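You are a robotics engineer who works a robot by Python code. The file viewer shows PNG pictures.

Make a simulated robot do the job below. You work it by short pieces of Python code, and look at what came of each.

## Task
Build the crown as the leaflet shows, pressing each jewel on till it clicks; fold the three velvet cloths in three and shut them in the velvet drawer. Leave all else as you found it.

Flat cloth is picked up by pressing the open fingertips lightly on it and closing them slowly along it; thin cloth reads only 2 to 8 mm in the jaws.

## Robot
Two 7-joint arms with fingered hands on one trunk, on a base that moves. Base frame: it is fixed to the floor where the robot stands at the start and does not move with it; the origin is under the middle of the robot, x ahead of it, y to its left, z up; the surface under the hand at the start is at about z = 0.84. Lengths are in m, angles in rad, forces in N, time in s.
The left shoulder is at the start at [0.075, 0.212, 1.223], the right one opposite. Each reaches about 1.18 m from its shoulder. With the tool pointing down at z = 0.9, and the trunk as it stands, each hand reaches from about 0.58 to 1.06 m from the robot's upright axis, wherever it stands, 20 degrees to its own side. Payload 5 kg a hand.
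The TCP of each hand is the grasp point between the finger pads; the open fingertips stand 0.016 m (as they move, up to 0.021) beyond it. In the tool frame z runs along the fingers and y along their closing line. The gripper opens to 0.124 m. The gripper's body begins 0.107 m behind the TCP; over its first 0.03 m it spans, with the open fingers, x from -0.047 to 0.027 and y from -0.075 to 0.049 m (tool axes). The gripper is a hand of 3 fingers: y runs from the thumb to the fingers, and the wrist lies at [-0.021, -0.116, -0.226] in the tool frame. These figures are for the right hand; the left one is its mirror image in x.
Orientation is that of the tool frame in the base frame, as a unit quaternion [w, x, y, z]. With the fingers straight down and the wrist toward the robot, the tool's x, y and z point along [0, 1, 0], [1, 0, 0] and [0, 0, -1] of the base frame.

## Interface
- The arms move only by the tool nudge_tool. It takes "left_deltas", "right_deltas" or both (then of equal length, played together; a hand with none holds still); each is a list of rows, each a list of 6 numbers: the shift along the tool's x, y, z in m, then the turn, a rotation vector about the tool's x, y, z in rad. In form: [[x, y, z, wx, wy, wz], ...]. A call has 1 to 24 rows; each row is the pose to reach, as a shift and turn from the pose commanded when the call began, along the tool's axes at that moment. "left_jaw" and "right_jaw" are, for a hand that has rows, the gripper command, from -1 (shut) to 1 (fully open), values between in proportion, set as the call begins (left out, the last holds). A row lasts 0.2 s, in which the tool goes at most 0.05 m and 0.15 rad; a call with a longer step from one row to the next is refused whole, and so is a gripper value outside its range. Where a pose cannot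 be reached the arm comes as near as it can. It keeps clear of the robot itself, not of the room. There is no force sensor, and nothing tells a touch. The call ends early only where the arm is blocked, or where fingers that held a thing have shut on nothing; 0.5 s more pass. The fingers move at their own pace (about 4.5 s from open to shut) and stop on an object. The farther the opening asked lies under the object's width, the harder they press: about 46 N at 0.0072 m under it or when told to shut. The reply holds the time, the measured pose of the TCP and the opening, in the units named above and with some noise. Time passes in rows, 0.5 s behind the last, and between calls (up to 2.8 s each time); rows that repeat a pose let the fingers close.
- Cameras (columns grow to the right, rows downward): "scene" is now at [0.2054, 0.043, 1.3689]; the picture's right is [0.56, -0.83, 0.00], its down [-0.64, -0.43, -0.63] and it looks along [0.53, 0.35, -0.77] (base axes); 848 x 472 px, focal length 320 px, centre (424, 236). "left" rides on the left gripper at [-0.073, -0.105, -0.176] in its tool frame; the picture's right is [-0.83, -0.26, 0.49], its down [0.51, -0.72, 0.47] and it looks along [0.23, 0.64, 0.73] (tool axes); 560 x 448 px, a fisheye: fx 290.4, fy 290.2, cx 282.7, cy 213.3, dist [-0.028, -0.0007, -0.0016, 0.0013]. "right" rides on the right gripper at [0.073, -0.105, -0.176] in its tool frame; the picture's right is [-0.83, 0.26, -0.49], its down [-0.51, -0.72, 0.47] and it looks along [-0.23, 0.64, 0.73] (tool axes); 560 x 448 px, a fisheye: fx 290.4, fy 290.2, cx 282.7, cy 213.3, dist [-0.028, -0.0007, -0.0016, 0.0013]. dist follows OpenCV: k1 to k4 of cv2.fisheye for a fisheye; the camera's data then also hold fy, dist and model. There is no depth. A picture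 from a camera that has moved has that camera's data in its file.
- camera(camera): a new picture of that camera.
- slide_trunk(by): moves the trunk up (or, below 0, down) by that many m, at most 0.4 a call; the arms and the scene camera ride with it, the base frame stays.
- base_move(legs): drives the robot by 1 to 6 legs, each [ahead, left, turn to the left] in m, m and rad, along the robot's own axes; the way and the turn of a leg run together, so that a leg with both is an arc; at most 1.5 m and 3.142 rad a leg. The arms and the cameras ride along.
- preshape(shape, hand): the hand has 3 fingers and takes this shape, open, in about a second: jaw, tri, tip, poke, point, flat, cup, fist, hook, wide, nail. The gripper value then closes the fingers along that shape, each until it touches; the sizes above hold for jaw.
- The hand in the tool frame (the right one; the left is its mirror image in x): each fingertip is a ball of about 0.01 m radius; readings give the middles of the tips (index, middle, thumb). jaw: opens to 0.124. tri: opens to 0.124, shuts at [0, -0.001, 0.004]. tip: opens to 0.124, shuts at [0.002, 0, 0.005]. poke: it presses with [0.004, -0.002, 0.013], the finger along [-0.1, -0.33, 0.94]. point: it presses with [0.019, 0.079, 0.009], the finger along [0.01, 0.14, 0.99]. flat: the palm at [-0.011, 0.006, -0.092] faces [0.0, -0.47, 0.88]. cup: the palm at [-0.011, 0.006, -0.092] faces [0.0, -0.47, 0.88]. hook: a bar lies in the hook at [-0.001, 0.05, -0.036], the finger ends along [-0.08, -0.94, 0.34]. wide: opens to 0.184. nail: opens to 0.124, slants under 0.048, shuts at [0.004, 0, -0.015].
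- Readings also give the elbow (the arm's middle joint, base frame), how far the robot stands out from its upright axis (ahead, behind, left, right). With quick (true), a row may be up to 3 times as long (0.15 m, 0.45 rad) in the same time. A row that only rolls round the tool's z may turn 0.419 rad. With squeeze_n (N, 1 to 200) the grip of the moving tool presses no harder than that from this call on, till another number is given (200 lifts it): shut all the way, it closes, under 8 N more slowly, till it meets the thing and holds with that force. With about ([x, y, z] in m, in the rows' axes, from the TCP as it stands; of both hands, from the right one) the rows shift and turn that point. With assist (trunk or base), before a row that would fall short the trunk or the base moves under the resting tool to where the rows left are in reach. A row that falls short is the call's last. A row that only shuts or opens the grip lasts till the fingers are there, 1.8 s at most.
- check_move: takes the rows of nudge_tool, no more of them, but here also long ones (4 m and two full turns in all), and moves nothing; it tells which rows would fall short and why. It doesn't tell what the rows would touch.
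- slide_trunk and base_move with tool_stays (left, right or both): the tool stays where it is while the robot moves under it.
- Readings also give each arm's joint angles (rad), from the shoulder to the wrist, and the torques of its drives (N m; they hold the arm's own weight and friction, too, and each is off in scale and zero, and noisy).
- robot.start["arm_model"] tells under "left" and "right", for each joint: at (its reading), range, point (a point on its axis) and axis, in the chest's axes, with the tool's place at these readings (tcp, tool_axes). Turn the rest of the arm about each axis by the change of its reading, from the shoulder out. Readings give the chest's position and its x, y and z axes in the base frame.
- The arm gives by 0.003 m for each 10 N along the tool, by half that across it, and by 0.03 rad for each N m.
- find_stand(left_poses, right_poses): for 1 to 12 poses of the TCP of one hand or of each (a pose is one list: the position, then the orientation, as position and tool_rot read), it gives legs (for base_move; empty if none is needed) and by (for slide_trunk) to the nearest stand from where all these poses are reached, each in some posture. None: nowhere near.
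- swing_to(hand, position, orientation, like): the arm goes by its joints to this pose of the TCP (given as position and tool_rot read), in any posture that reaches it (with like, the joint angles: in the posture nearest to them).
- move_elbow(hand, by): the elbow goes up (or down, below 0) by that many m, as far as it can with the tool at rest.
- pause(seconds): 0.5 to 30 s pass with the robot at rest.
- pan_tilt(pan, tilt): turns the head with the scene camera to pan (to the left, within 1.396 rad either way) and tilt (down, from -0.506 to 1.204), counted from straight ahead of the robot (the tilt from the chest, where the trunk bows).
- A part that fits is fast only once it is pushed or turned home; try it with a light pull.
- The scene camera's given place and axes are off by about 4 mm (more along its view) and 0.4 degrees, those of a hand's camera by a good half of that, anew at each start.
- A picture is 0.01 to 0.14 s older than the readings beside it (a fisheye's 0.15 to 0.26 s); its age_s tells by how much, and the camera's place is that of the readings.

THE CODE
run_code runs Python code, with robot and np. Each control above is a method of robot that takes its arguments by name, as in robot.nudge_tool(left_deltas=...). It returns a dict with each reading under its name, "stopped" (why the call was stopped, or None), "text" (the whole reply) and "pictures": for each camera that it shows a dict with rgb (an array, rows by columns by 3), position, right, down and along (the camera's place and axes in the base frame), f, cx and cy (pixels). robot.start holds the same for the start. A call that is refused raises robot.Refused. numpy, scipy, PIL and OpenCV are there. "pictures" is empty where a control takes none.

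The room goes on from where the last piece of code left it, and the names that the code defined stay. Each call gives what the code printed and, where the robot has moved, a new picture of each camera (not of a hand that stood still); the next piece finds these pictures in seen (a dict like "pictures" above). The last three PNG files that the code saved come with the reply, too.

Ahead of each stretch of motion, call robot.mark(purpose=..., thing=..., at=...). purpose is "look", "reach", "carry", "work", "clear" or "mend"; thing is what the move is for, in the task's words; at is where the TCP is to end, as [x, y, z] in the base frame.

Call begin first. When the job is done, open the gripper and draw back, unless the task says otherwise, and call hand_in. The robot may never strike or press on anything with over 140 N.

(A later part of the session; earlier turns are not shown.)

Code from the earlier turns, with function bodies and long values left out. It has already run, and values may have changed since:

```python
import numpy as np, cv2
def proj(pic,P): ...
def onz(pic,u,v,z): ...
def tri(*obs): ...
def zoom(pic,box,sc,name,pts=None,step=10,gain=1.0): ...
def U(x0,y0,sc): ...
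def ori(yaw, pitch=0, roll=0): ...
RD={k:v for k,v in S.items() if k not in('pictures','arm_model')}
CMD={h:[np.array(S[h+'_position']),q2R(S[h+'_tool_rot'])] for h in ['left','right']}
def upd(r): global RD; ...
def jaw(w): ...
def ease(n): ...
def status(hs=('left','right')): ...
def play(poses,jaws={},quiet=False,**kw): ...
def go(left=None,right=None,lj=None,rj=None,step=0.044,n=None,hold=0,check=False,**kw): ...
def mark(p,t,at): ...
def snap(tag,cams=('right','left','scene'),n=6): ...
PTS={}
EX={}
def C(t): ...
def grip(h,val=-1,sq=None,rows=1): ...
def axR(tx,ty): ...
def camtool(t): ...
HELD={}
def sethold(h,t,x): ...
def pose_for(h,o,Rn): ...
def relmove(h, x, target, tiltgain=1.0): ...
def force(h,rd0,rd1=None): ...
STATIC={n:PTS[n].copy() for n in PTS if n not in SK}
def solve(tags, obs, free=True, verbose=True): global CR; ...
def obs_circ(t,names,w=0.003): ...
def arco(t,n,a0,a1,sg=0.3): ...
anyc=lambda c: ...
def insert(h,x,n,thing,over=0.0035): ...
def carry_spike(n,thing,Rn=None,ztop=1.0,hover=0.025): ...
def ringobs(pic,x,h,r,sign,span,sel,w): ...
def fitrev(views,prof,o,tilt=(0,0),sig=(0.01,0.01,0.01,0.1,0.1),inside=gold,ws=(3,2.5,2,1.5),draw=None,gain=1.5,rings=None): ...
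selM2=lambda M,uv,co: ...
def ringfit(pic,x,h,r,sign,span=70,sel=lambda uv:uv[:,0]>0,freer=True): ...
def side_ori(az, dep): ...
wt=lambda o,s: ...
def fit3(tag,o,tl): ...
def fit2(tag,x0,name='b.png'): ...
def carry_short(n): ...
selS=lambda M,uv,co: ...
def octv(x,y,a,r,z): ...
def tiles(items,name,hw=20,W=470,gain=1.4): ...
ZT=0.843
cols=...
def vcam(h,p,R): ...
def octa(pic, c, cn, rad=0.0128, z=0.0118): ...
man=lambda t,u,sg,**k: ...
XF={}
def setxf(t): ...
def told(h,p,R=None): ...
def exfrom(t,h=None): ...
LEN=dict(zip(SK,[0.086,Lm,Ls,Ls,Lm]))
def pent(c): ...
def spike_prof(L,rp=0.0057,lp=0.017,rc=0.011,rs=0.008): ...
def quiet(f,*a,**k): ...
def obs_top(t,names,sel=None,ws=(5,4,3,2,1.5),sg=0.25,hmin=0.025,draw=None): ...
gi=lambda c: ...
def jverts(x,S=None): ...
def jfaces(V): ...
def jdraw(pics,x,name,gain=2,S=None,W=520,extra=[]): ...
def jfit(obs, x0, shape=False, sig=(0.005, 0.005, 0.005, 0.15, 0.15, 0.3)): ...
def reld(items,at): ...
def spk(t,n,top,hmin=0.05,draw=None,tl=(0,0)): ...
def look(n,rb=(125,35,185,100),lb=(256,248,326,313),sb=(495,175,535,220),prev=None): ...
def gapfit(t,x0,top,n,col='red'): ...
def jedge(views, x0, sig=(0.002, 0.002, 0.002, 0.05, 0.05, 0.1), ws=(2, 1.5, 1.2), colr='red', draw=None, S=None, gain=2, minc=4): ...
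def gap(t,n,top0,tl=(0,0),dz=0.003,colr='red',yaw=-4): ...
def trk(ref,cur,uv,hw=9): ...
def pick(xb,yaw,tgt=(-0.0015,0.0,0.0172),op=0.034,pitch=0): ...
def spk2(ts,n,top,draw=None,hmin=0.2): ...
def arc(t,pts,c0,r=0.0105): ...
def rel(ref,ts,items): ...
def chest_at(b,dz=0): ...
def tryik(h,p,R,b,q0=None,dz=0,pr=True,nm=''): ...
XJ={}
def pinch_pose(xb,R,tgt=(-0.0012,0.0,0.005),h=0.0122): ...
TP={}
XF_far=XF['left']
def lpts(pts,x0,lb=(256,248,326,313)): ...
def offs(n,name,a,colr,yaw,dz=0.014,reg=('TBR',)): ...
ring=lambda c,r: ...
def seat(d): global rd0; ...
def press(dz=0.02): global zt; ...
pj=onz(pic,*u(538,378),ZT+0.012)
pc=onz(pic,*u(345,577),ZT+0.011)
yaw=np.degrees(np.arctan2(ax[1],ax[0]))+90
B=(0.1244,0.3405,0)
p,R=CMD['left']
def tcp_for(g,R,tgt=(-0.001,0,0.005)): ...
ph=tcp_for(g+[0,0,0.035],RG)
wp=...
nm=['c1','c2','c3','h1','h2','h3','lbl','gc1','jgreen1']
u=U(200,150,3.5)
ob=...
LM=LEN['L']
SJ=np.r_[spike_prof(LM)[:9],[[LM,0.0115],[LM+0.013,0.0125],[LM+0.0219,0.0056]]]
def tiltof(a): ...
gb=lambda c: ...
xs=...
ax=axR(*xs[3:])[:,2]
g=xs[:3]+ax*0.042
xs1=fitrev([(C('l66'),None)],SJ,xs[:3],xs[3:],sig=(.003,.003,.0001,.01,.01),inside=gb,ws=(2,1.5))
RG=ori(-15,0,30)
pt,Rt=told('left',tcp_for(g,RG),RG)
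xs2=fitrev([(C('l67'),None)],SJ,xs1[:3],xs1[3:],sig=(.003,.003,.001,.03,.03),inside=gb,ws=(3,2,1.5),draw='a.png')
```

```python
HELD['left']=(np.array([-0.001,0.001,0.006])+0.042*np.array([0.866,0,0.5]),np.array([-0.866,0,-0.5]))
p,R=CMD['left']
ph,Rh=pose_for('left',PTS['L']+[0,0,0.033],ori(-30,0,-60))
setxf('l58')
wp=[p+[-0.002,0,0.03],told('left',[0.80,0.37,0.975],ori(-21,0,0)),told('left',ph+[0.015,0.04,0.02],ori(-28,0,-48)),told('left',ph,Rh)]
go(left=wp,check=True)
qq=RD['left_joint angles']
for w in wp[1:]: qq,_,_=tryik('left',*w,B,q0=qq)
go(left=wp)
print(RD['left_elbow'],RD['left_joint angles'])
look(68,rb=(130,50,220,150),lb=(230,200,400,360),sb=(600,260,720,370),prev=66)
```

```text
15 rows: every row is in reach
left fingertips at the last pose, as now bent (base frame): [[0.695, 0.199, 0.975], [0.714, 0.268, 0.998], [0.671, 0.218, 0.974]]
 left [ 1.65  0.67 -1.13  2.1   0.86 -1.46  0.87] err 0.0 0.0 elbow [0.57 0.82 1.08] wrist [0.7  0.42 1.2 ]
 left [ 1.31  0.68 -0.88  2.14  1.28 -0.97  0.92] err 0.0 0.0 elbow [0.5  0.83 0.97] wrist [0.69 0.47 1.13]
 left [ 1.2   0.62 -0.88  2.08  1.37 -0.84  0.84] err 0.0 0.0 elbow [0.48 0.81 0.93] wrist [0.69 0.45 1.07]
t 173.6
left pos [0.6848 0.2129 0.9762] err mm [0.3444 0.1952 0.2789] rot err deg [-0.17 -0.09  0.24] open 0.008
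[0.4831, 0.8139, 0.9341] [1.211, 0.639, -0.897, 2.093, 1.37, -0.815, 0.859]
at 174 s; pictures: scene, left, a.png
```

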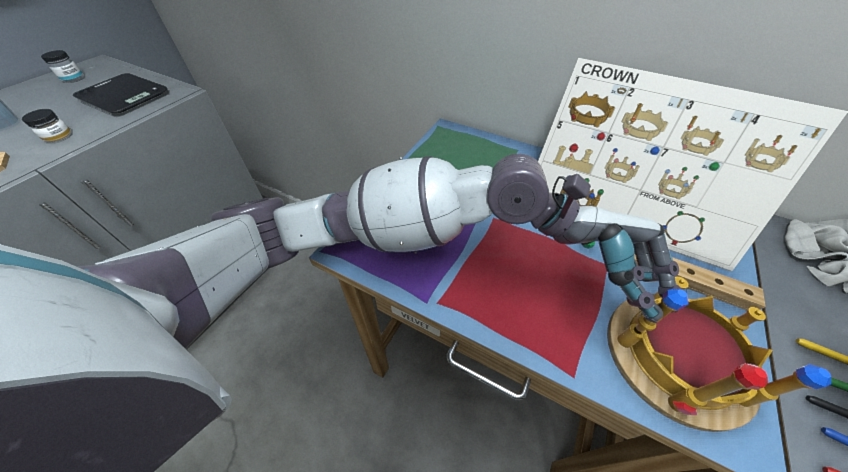

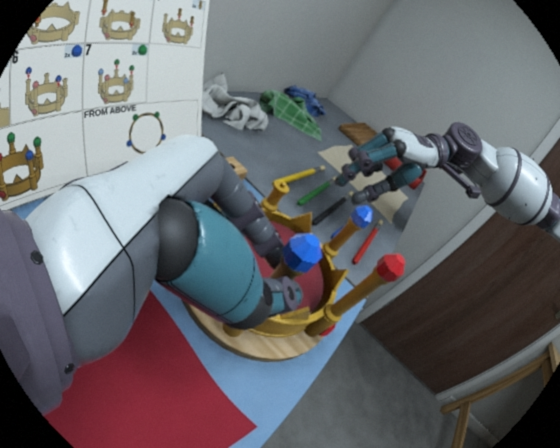

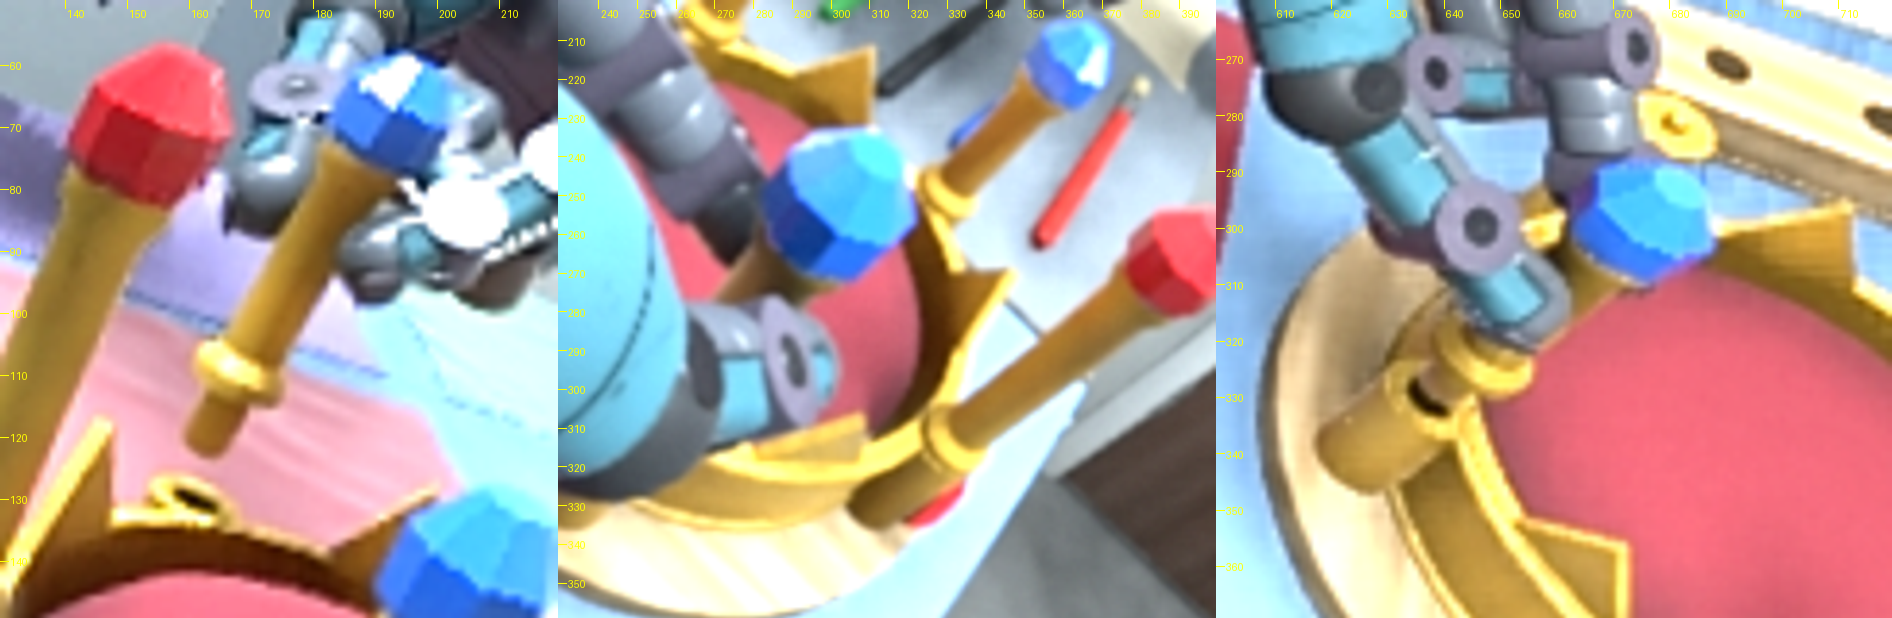

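```python
r=robot.move_elbow(hand='left',by=0.06); upd(r); print(RD['left_elbow'],RD['left_joint angles']); status(['left'])
look(69,rb=(130,50,220,150),lb=(230,200,400,360),sb=(600,260,720,370))
ob=man('s69',lambda x,y:(x,y),0.4)
for t in ('s69','r69'): print(t,proj(C(t),PTS['L']))
zoom(r69,(140,100,190,145),18,'b.png',gain=1.6,step=5,pts=[proj(C('r69'),PTS['L'])])
zoom(s69,(615,305,665,350),18,'c.png',gain=1.2,step=5,pts=[proj(C('s69'),PTS['L'])])
```

```text
[0.51, 0.8442, 0.9969] [1.393, 0.724, -1.122, 2.091, 1.424, -0.646, 0.906]
left pos [0.6843 0.2117 0.9761] err mm [-0.1556 -1.0048  0.1789] rot err deg [0.12 0.01 0.04] open 0.0087
s69 [637.2284 331.2451]
r69 [160.7169 131.7624]
at 175 s; pictures: scene, a.png, b.png, c.png
```

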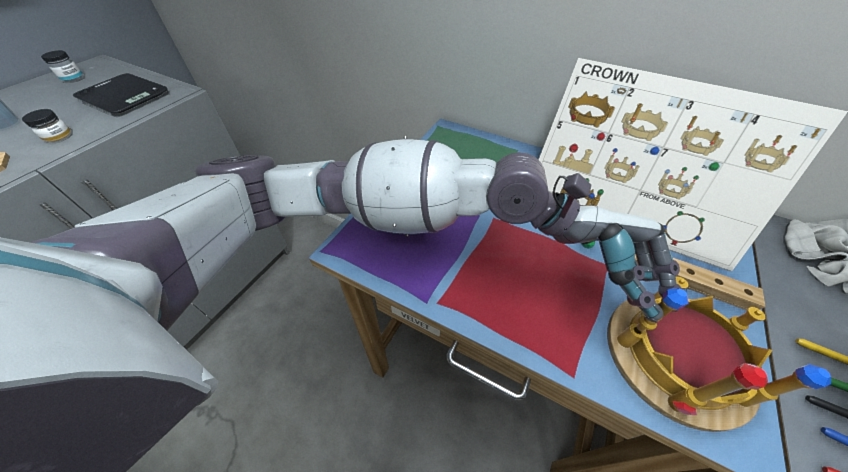

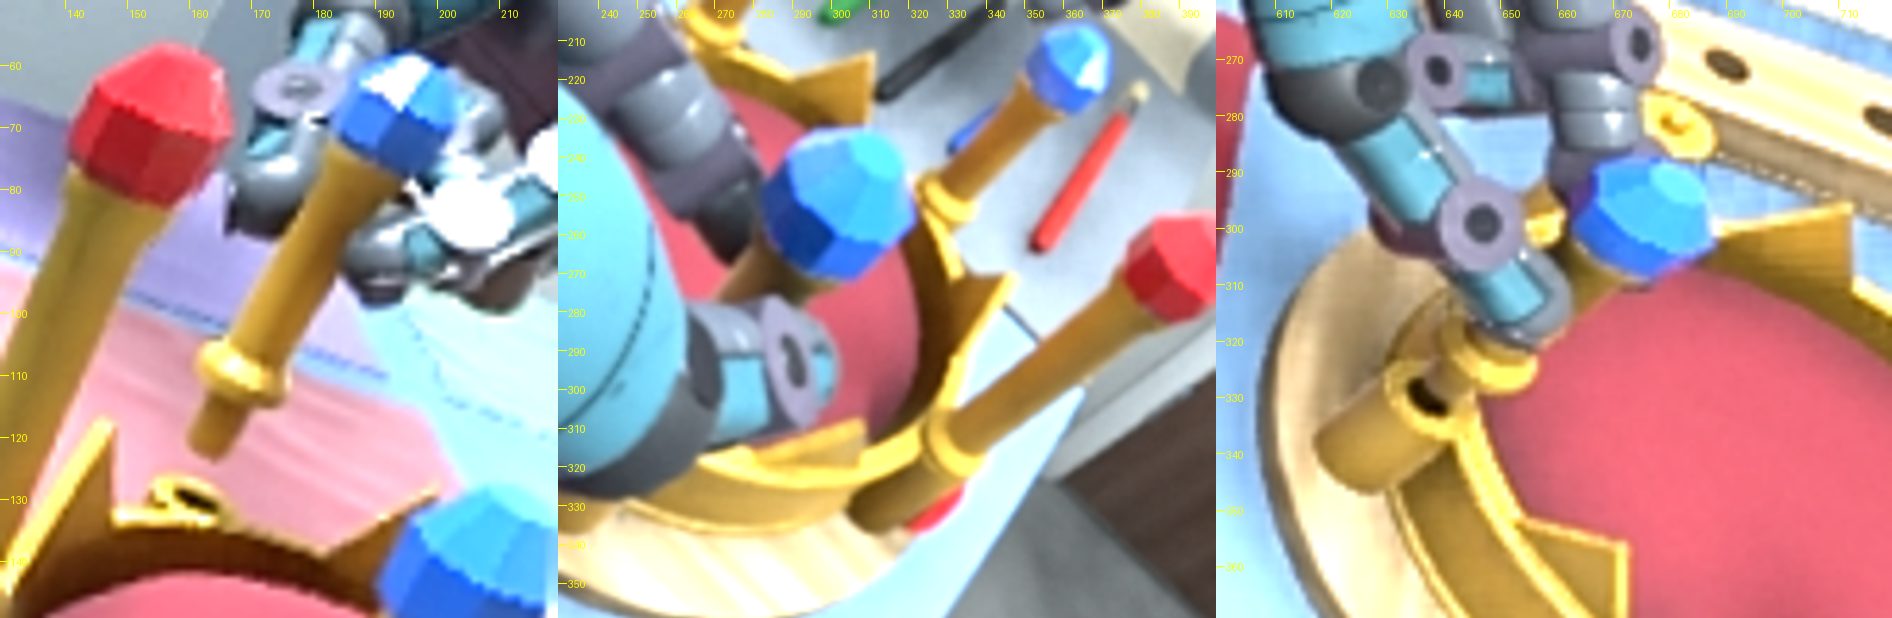

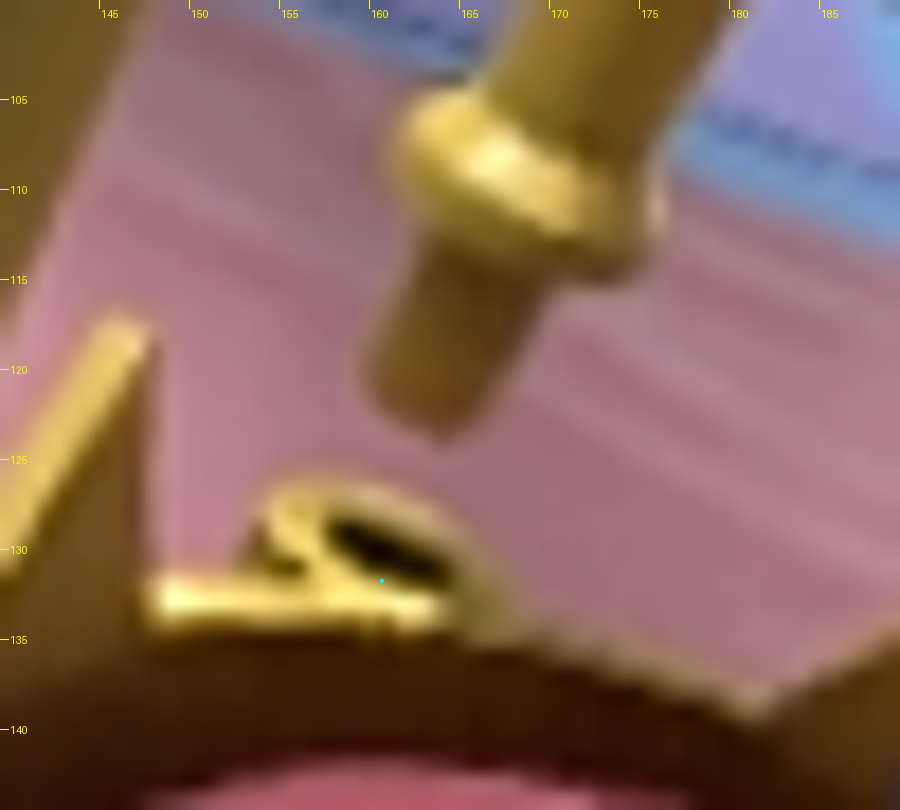

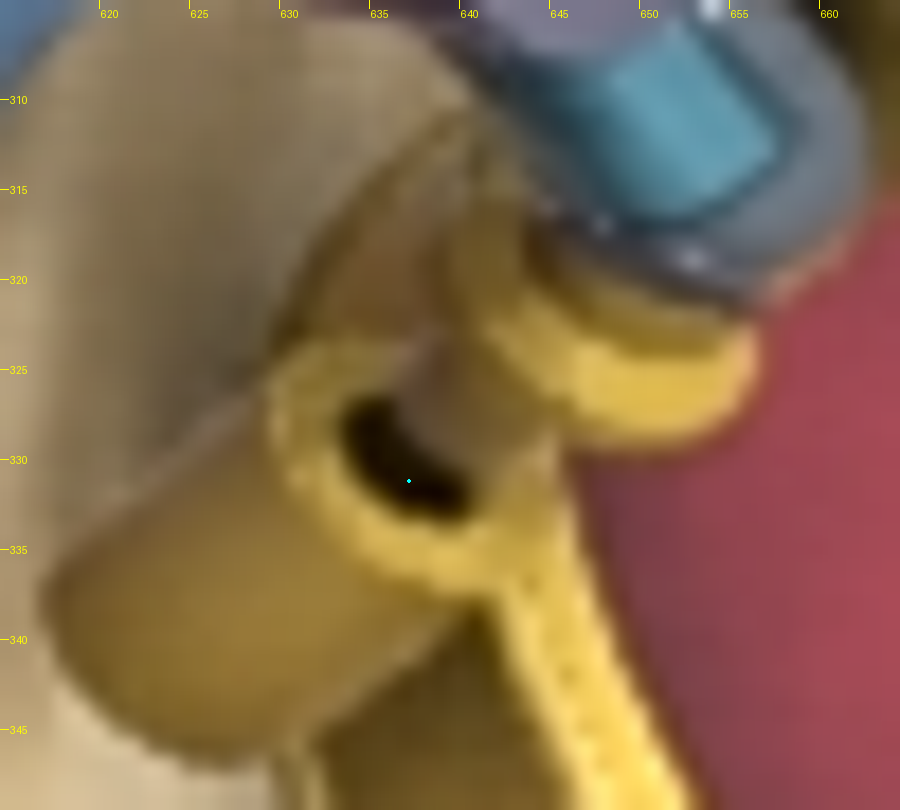

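```python
sk,e=tri((C('r69'),*U(140,100,18)(390,553)),(C('s69'),*U(615,305,18)(413,461))); print(sk,e)
xs=fitrev([(C('r69'),None),(C('s69'),lambda M,uv,co:(M[:,2]>0.055)|((M[:,2]<0.01)&(M[:,2]>-0.001)&(uv[:,0]>645)&(uv[:,1]>321)))],SJ,sk+[-0.003,0,0.029],(0,0.03),sig=(.004,.004,.004,.1,.1),inside=gb,draw='a.png',ws=(4,3,2,1.5))
tip=xs[:3]-axR(*xs[3:])[:,2]*0.017; print('tip-socket',(tip-sk)*1000)
```

```text
[0.683  0.2156 0.8998] [0.0003, 0.0003]
fit o [0.6804 0.2174 0.9292] tilt deg [-0.64  2.83] sd mm/deg [0.14 0.27 0.18 0.26 0.18] n [116, 56] med 0.3
tip-socket [-3.4018  1.5984 12.4763]
at 175 s; pictures: a.png
```

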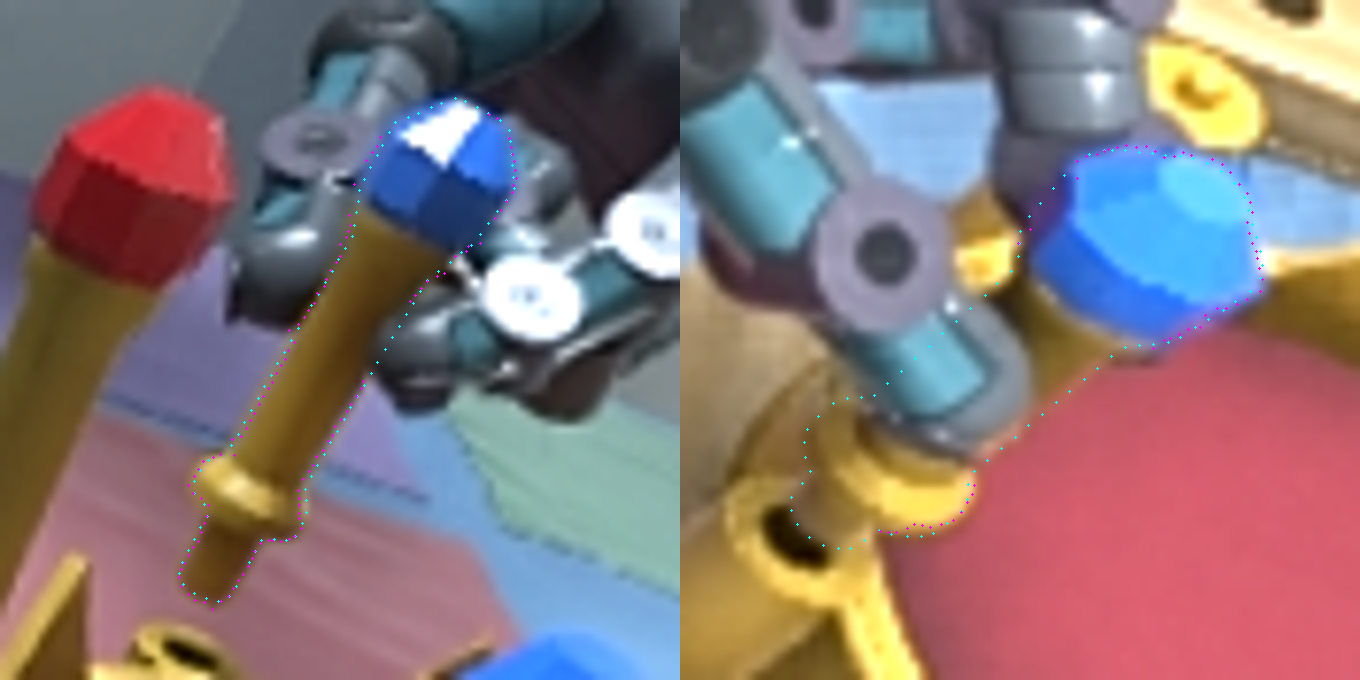

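```python
rd0=RD
p1,R1=relmove('left',xs,sk+[0,0,0.021],0.85)
go(left=[(p1,R1),(p1-[0,0,0.009],R1)],step=0.005)
force('left',rd0)
look(70,rb=(130,60,220,150),lb=(230,200,400,360),sb=(600,270,700,360))
```

```text
t 176.3
left pos [0.6858 0.2098 0.9588] err mm [ 0.7553 -0.6681  0.2684] rot err deg [0.01 0.03 0.15] open 0.0087
push force on the world ~ [-1.7 -0.5 -0.5] dtau [-1.54 -0.04 -0.94  1.35 -0.03 -0.05 -0.03]
at 176 s; pictures: scene, left, a.png
```

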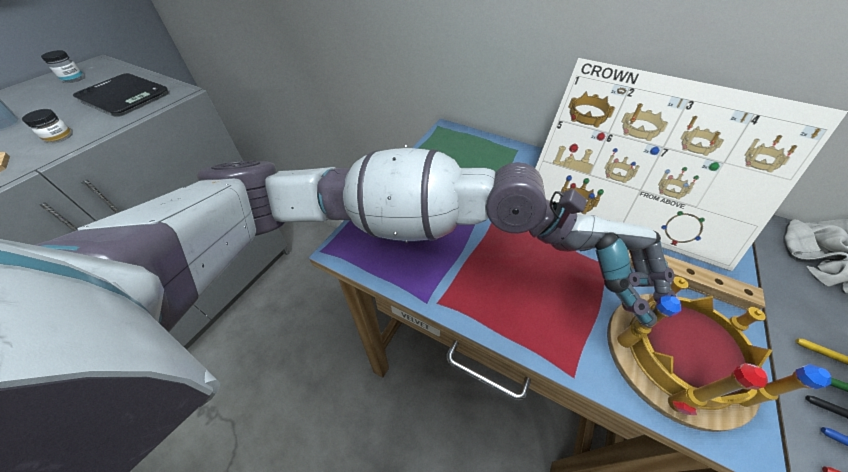

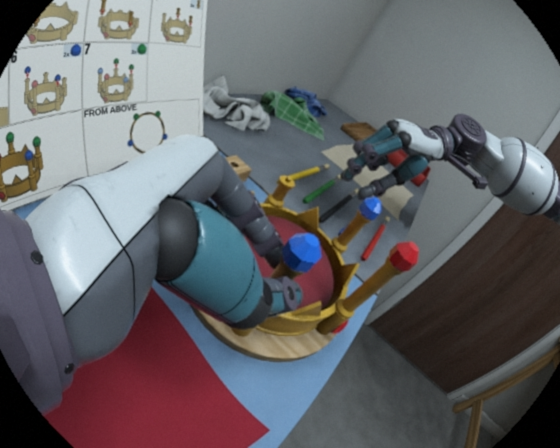

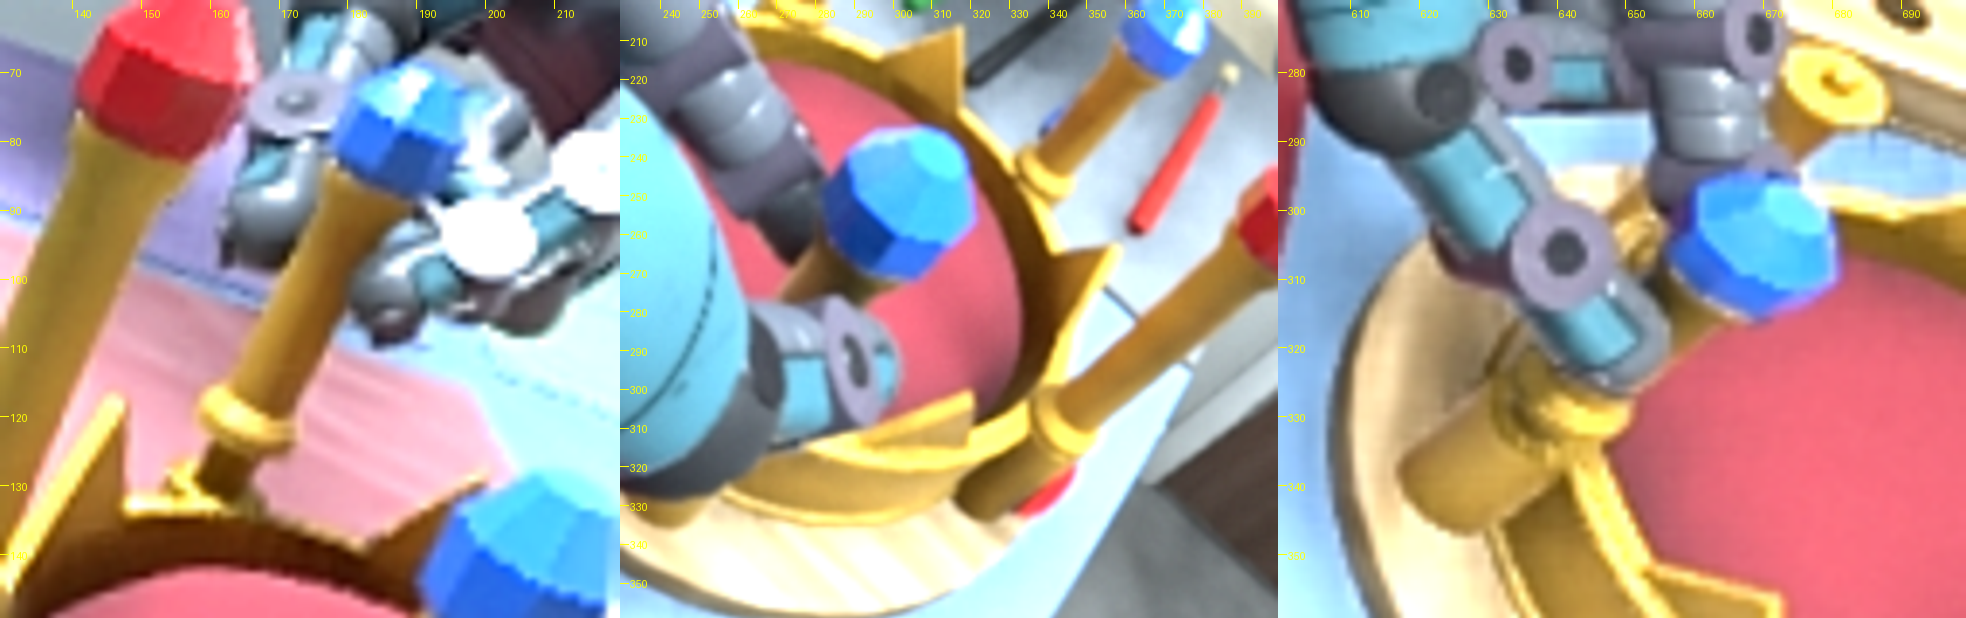

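```python
p,R=CMD['left']
go(left=[p-[0,0,0.015]],step=0.006)
force('left',rd0)
mark('clear','medium spike with blue jewel',[0.69,0.26,1.0])
p,R=CMD['left']
play({'left':[(p+[0,0,0.002],R)]},{'left':jaw(0.04)})
```

```text
t 177.6
left pos [0.6847 0.2097 0.9452] err mm [-0.3447 -0.7681  1.6684] rot err deg [-0.12 -0.05  0.11] open 0.0099
push force on the world ~ [-2.5  0.5 -5.7] dtau [-4.25  2.06 -4.13  0.29 -0.58 -1.17 -0.22]
t 178.3
left pos [0.6845 0.2099 0.9451] err mm [-0.5447 -0.5681 -0.4316] rot err deg [0.01 0.03 0.15] open 0.0122
at 178 s; pictures: scene, left
```

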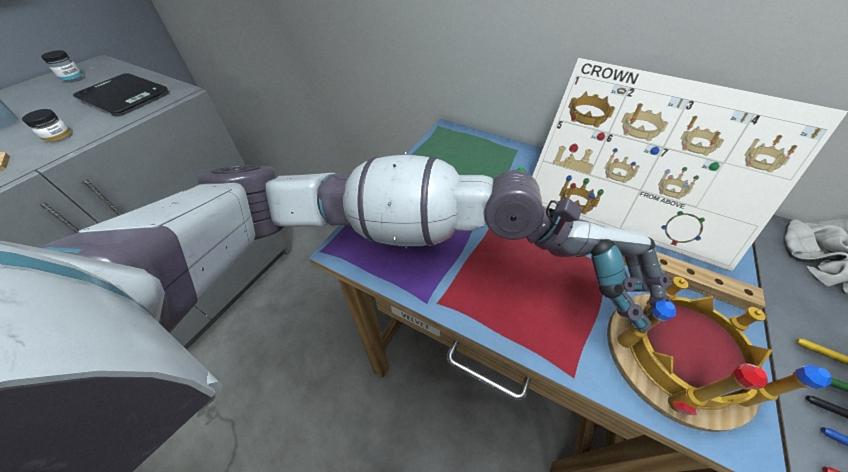

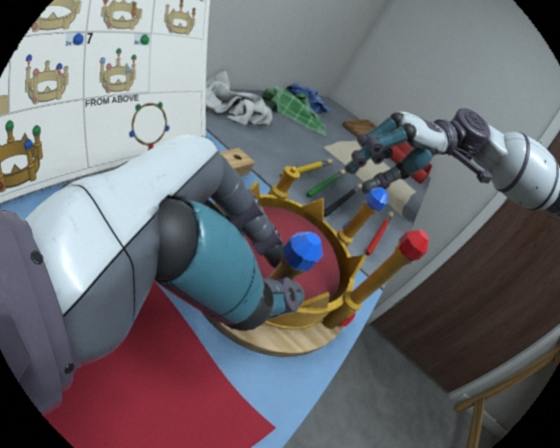

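```python
look(71,rb=(130,60,220,150),lb=(230,200,400,360),sb=(600,270,700,360))
```

```text
at 179 s; pictures: a.png
```

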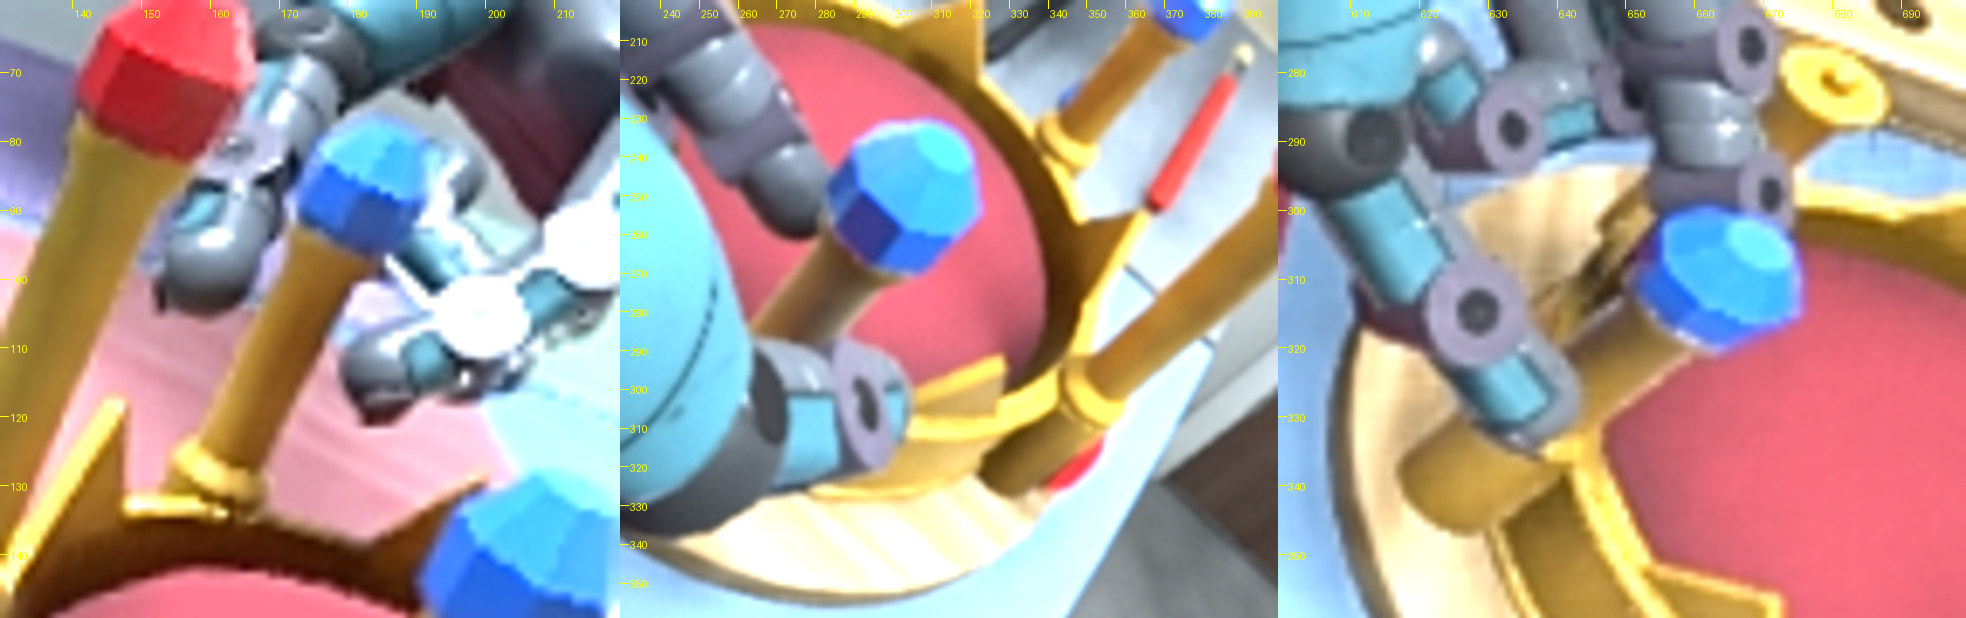

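```python
rel('r58',['r71'],(('collar',(161,129),6),('point',(145,123),6),('rim',(175,137),7)))
p,R=CMD['left']; xg=XJ['green2']; RB=ori(-5.5,0,-8)
mark('reach','green jewel',xg[:3]+[0,0,0.017])
XF['left']=XF_far
pw=pinch_pose(xg,RB)
wp=[p-R[:,2]*0.045,told('left',[0.80,0.42,0.99],ori(-20,0,-32)),told('left',pw+[-0.05,0.025,0.07],ori(-8,0,-12)),told('left',pw+[-0.003,0.008,0.035],RB)]
go(left=wp,check=True)
go(left=wp)
print(RD['left_elbow'])
snap(72); exfrom('l72'); EX['s72']=EX['s58'].copy(); EX['r72']=EX['r58'].copy()
nm=['c1','c3','h1','h2','h3','lbl','gc1','jgreen1','jgreen2']
zoom(l72,(180,20,560,448),2.6,'b.png',gain=1.3,pts=[proj(C('l72'),STATIC[n]) for n in nm],step=20)
zoom(s72,(450,80,600,220),7,'c.png',gain=1.2)
```

```text
collar [('r71', [-0.64, -0.74], 0.9800000190734863)]
point [('r71', [-0.06, -0.57], 0.9800000190734863)]
rim [('r71', [1.05, -0.39], 0.9900000095367432)]
14 rows: every row is in reach
left fingertips at the last pose, as now bent (base frame): [[1.03, 0.514, 0.897], [0.999, 0.541, 0.961], [0.972, 0.523, 0.897]]
t 182.0
left pos [1.0023 0.5193 0.9013] err mm [ 0.1931 -0.1563  0.6989] rot err deg [-0.17  0.2   0.02] open 0.0422
[0.5461, 0.8642, 1.0978]
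at 182 s; pictures: scene, left, b.png, c.png
```

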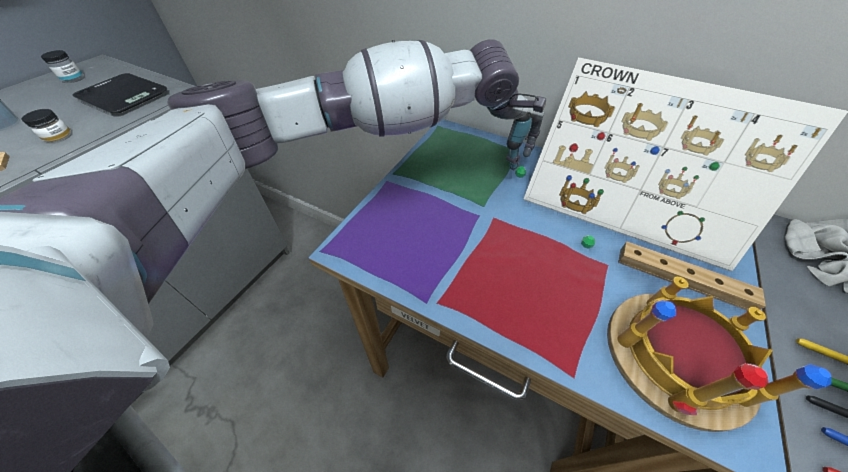

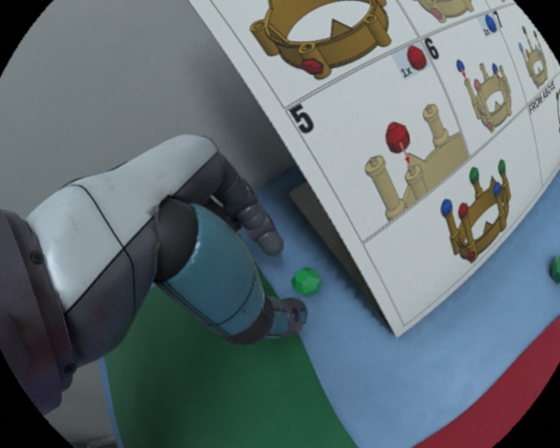

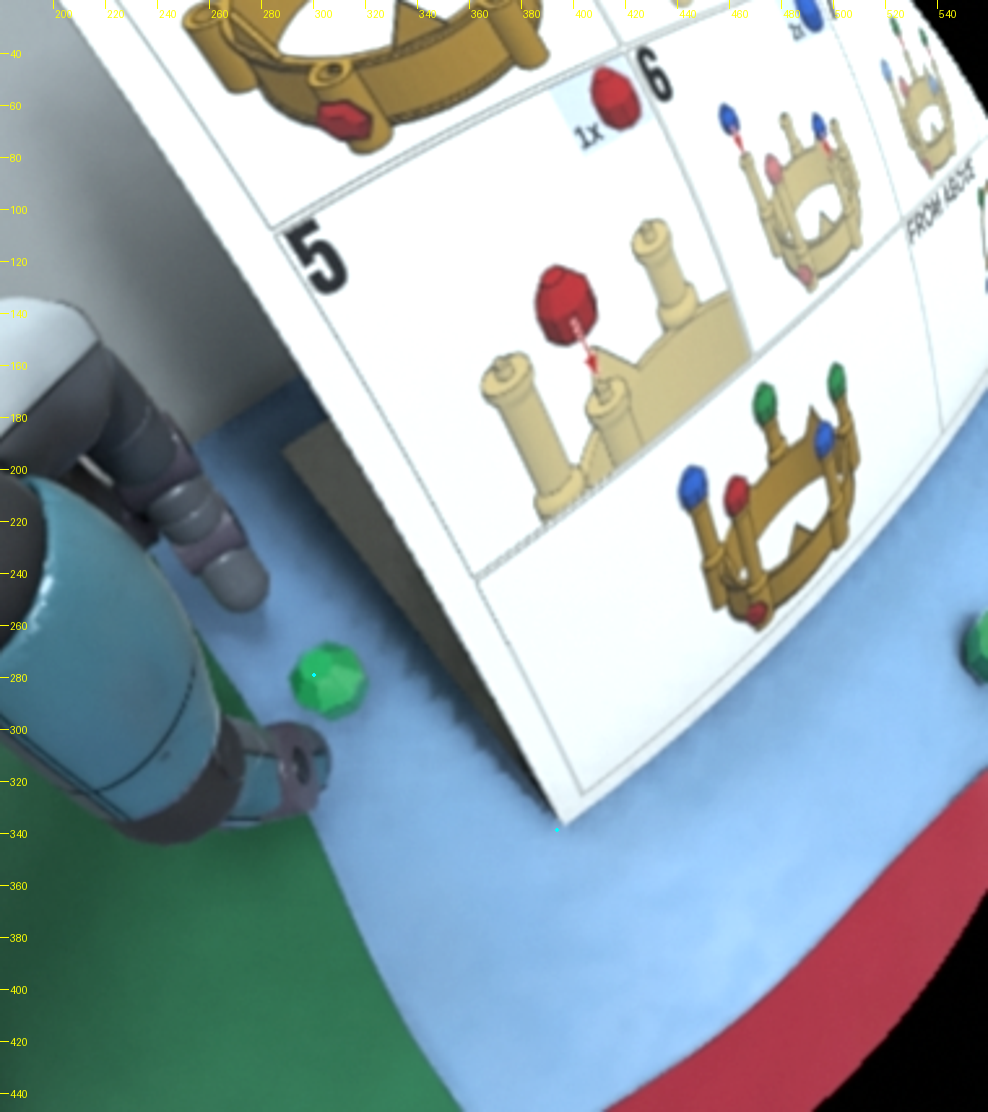

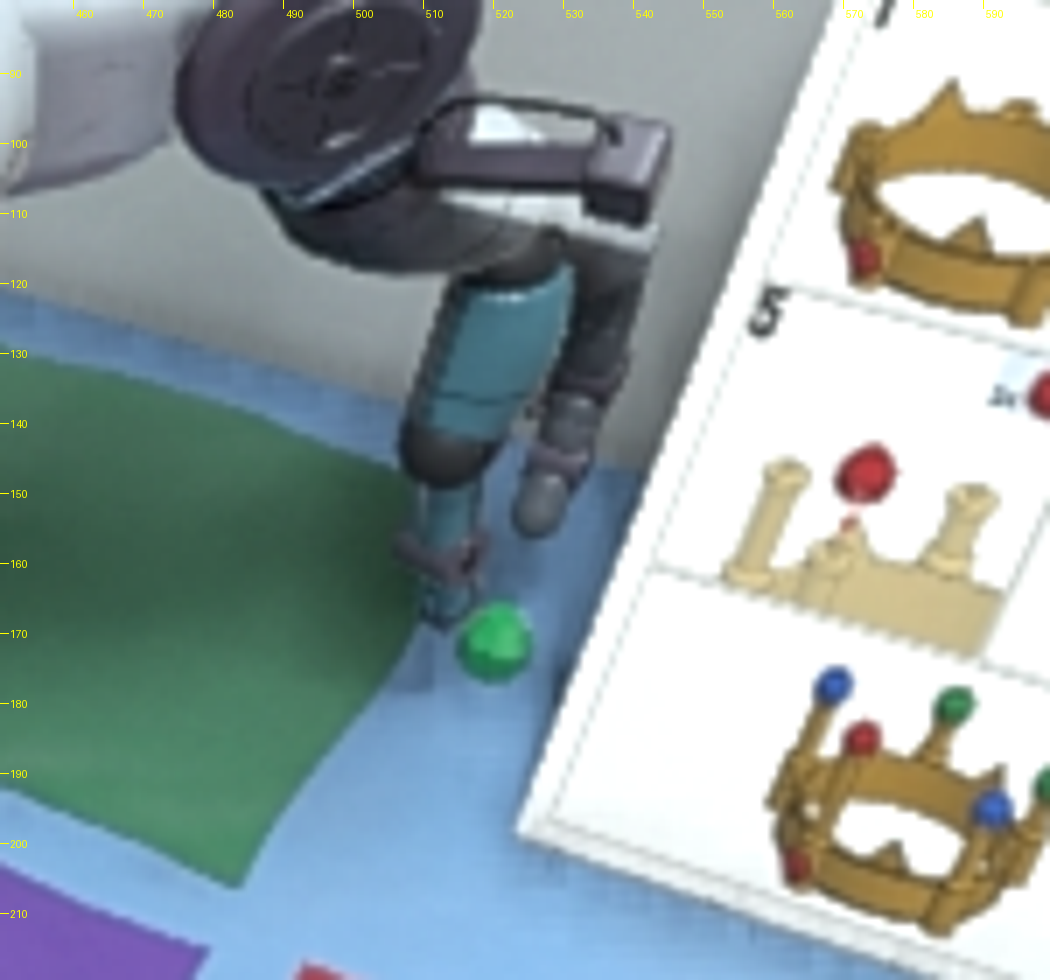

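```python
xg2=jedge([C('l72')],np.r_[onz(C('l72'),*U(180,20,2.6)(316,672),ZT+0.0219)[:2],xg[2:]],sig=(.003,.003,1e-4,1e-4,1e-4,.1),colr='green',draw='a.png',gain=1.5,minc=2,ws=(3,2,1.5,1.2))
pw,Rw=camtool('l72'); print(pw,Rw.T@(xg2[:3]-pw))
tp=[pw+Rw@np.array(t) for t in RD['left_fingertips']]
zoom(s72,(490,130,560,190),12,'b.png',gain=1.5,pts=[proj(C('s72'),t) for t in tp]+[proj(C('s72'),xg2[:3]+[0,0,0.0219])])
```

```text
jewel [1.0018 0.5268 0.843 ] tilt,yaw [ 0.   0.  17.5] n [105] med 0.19
[0.9971 0.5385 0.8957] [-0.0035  0.006   0.0537]
at 182 s; pictures: a.png, b.png
```

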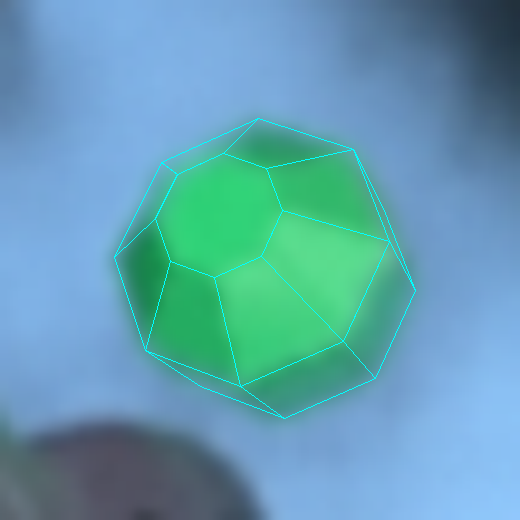

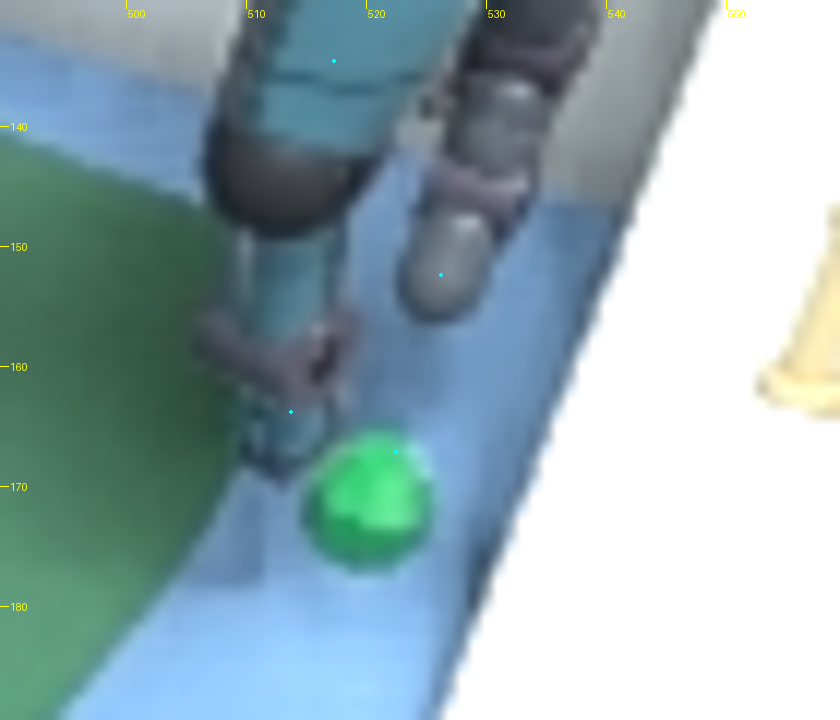

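```python
setxf('l72'); xb=np.r_[1.0007,0.5272,0.8445,0,0,xg2[5]]; RB=ori(-5,0,-3)
pw=pinch_pose(xb,RB)
go(left=[told('left',pw+[0,0.001,0.017],RB),told('left',pw,RB)],lj=jaw(0.034),step=0.012)
grip('left',-1,20)
snap(73); exfrom('l73')
xh=jedge([C('l73')],xb,sig=(.003,.003,1e-4,.02,.02,.2),colr='green',draw='a.png',gain=1.5,minc=2,ws=(3,2,1.5,1.2))
sethold('left','l73',xh[:5])
```

```text
t 183.5
left pos [1.0053 0.5092 0.8677] err mm [-0.7026  0.0052  0.3798] rot err deg [-0.3  -0.08  0.02] open 0.0338
t 185.0
left pos [1.0053 0.5093 0.8678] err mm [-0.7026  0.1052  0.4798] rot err deg [-0.3  -0.08  0.02] open 0.0194
[[-0.0032, 0.019, 0.0049], [0.0133, -0.0048, -0.0641], [0.0002, -0.0199, 0.0022]]
jewel [1.0013 0.5291 0.8445] tilt,yaw [ 0.1 -0.1 16.8] n [89] med 0.2
held (array([0.0015, 0.0011, 0.0176]), array([-0.0594,  0.0001, -0.9982]))
at 185 s; pictures: scene, left, a.png
```

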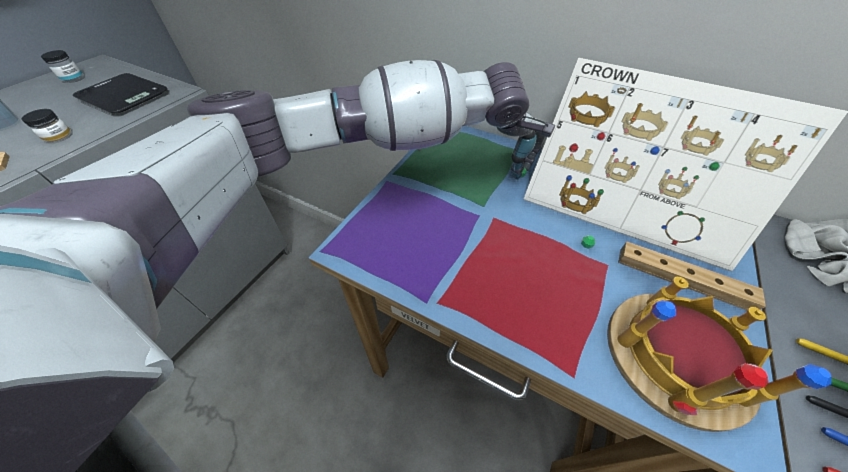

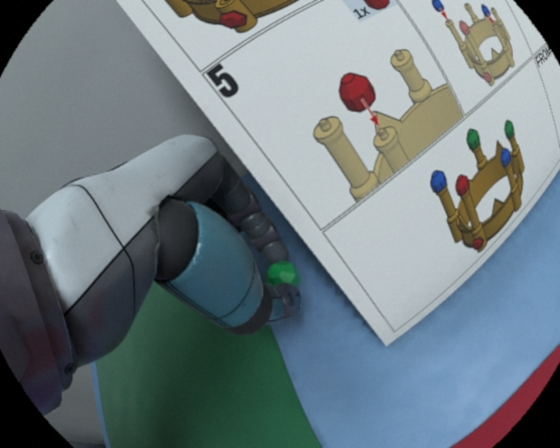

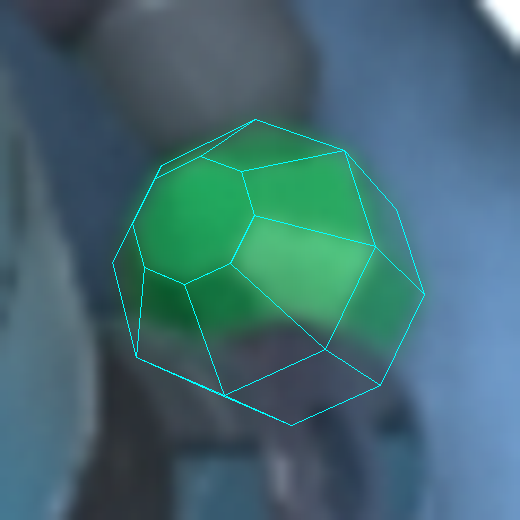

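```python
w1=[told('left',[0.998,0.535,0.885],RB),told('left',[0.90,0.50,0.95],ori(-12,0,-3))]
setxf('l62')
ph,Rh=pose_for('left',TP['BL']+[0,0,0.014],ori(-25,0,-3))
mark('carry','green jewel',ph)
wp=w1+[told('left',ph+[0.015,0.05,0.03],Rh),told('left',ph,Rh)]
go(left=wp,check=True)
go(left=wp)
look(74,rb=(205,100,270,170),sb=(650,240,720,320),prev=58)
```

```text
13 rows: every row is in reach
left fingertips at the last pose, as now bent (base frame): [[0.795, 0.164, 0.968], [0.781, 0.192, 1.036], [0.762, 0.183, 0.969]]
t 188.1
left pos [0.7794 0.1741 0.9725] err mm [-0.2032 -0.9292  0.188 ] rot err deg [-0.05 -0.02  0.09] open 0.0194
at 188 s; pictures: scene, left, a.png
```

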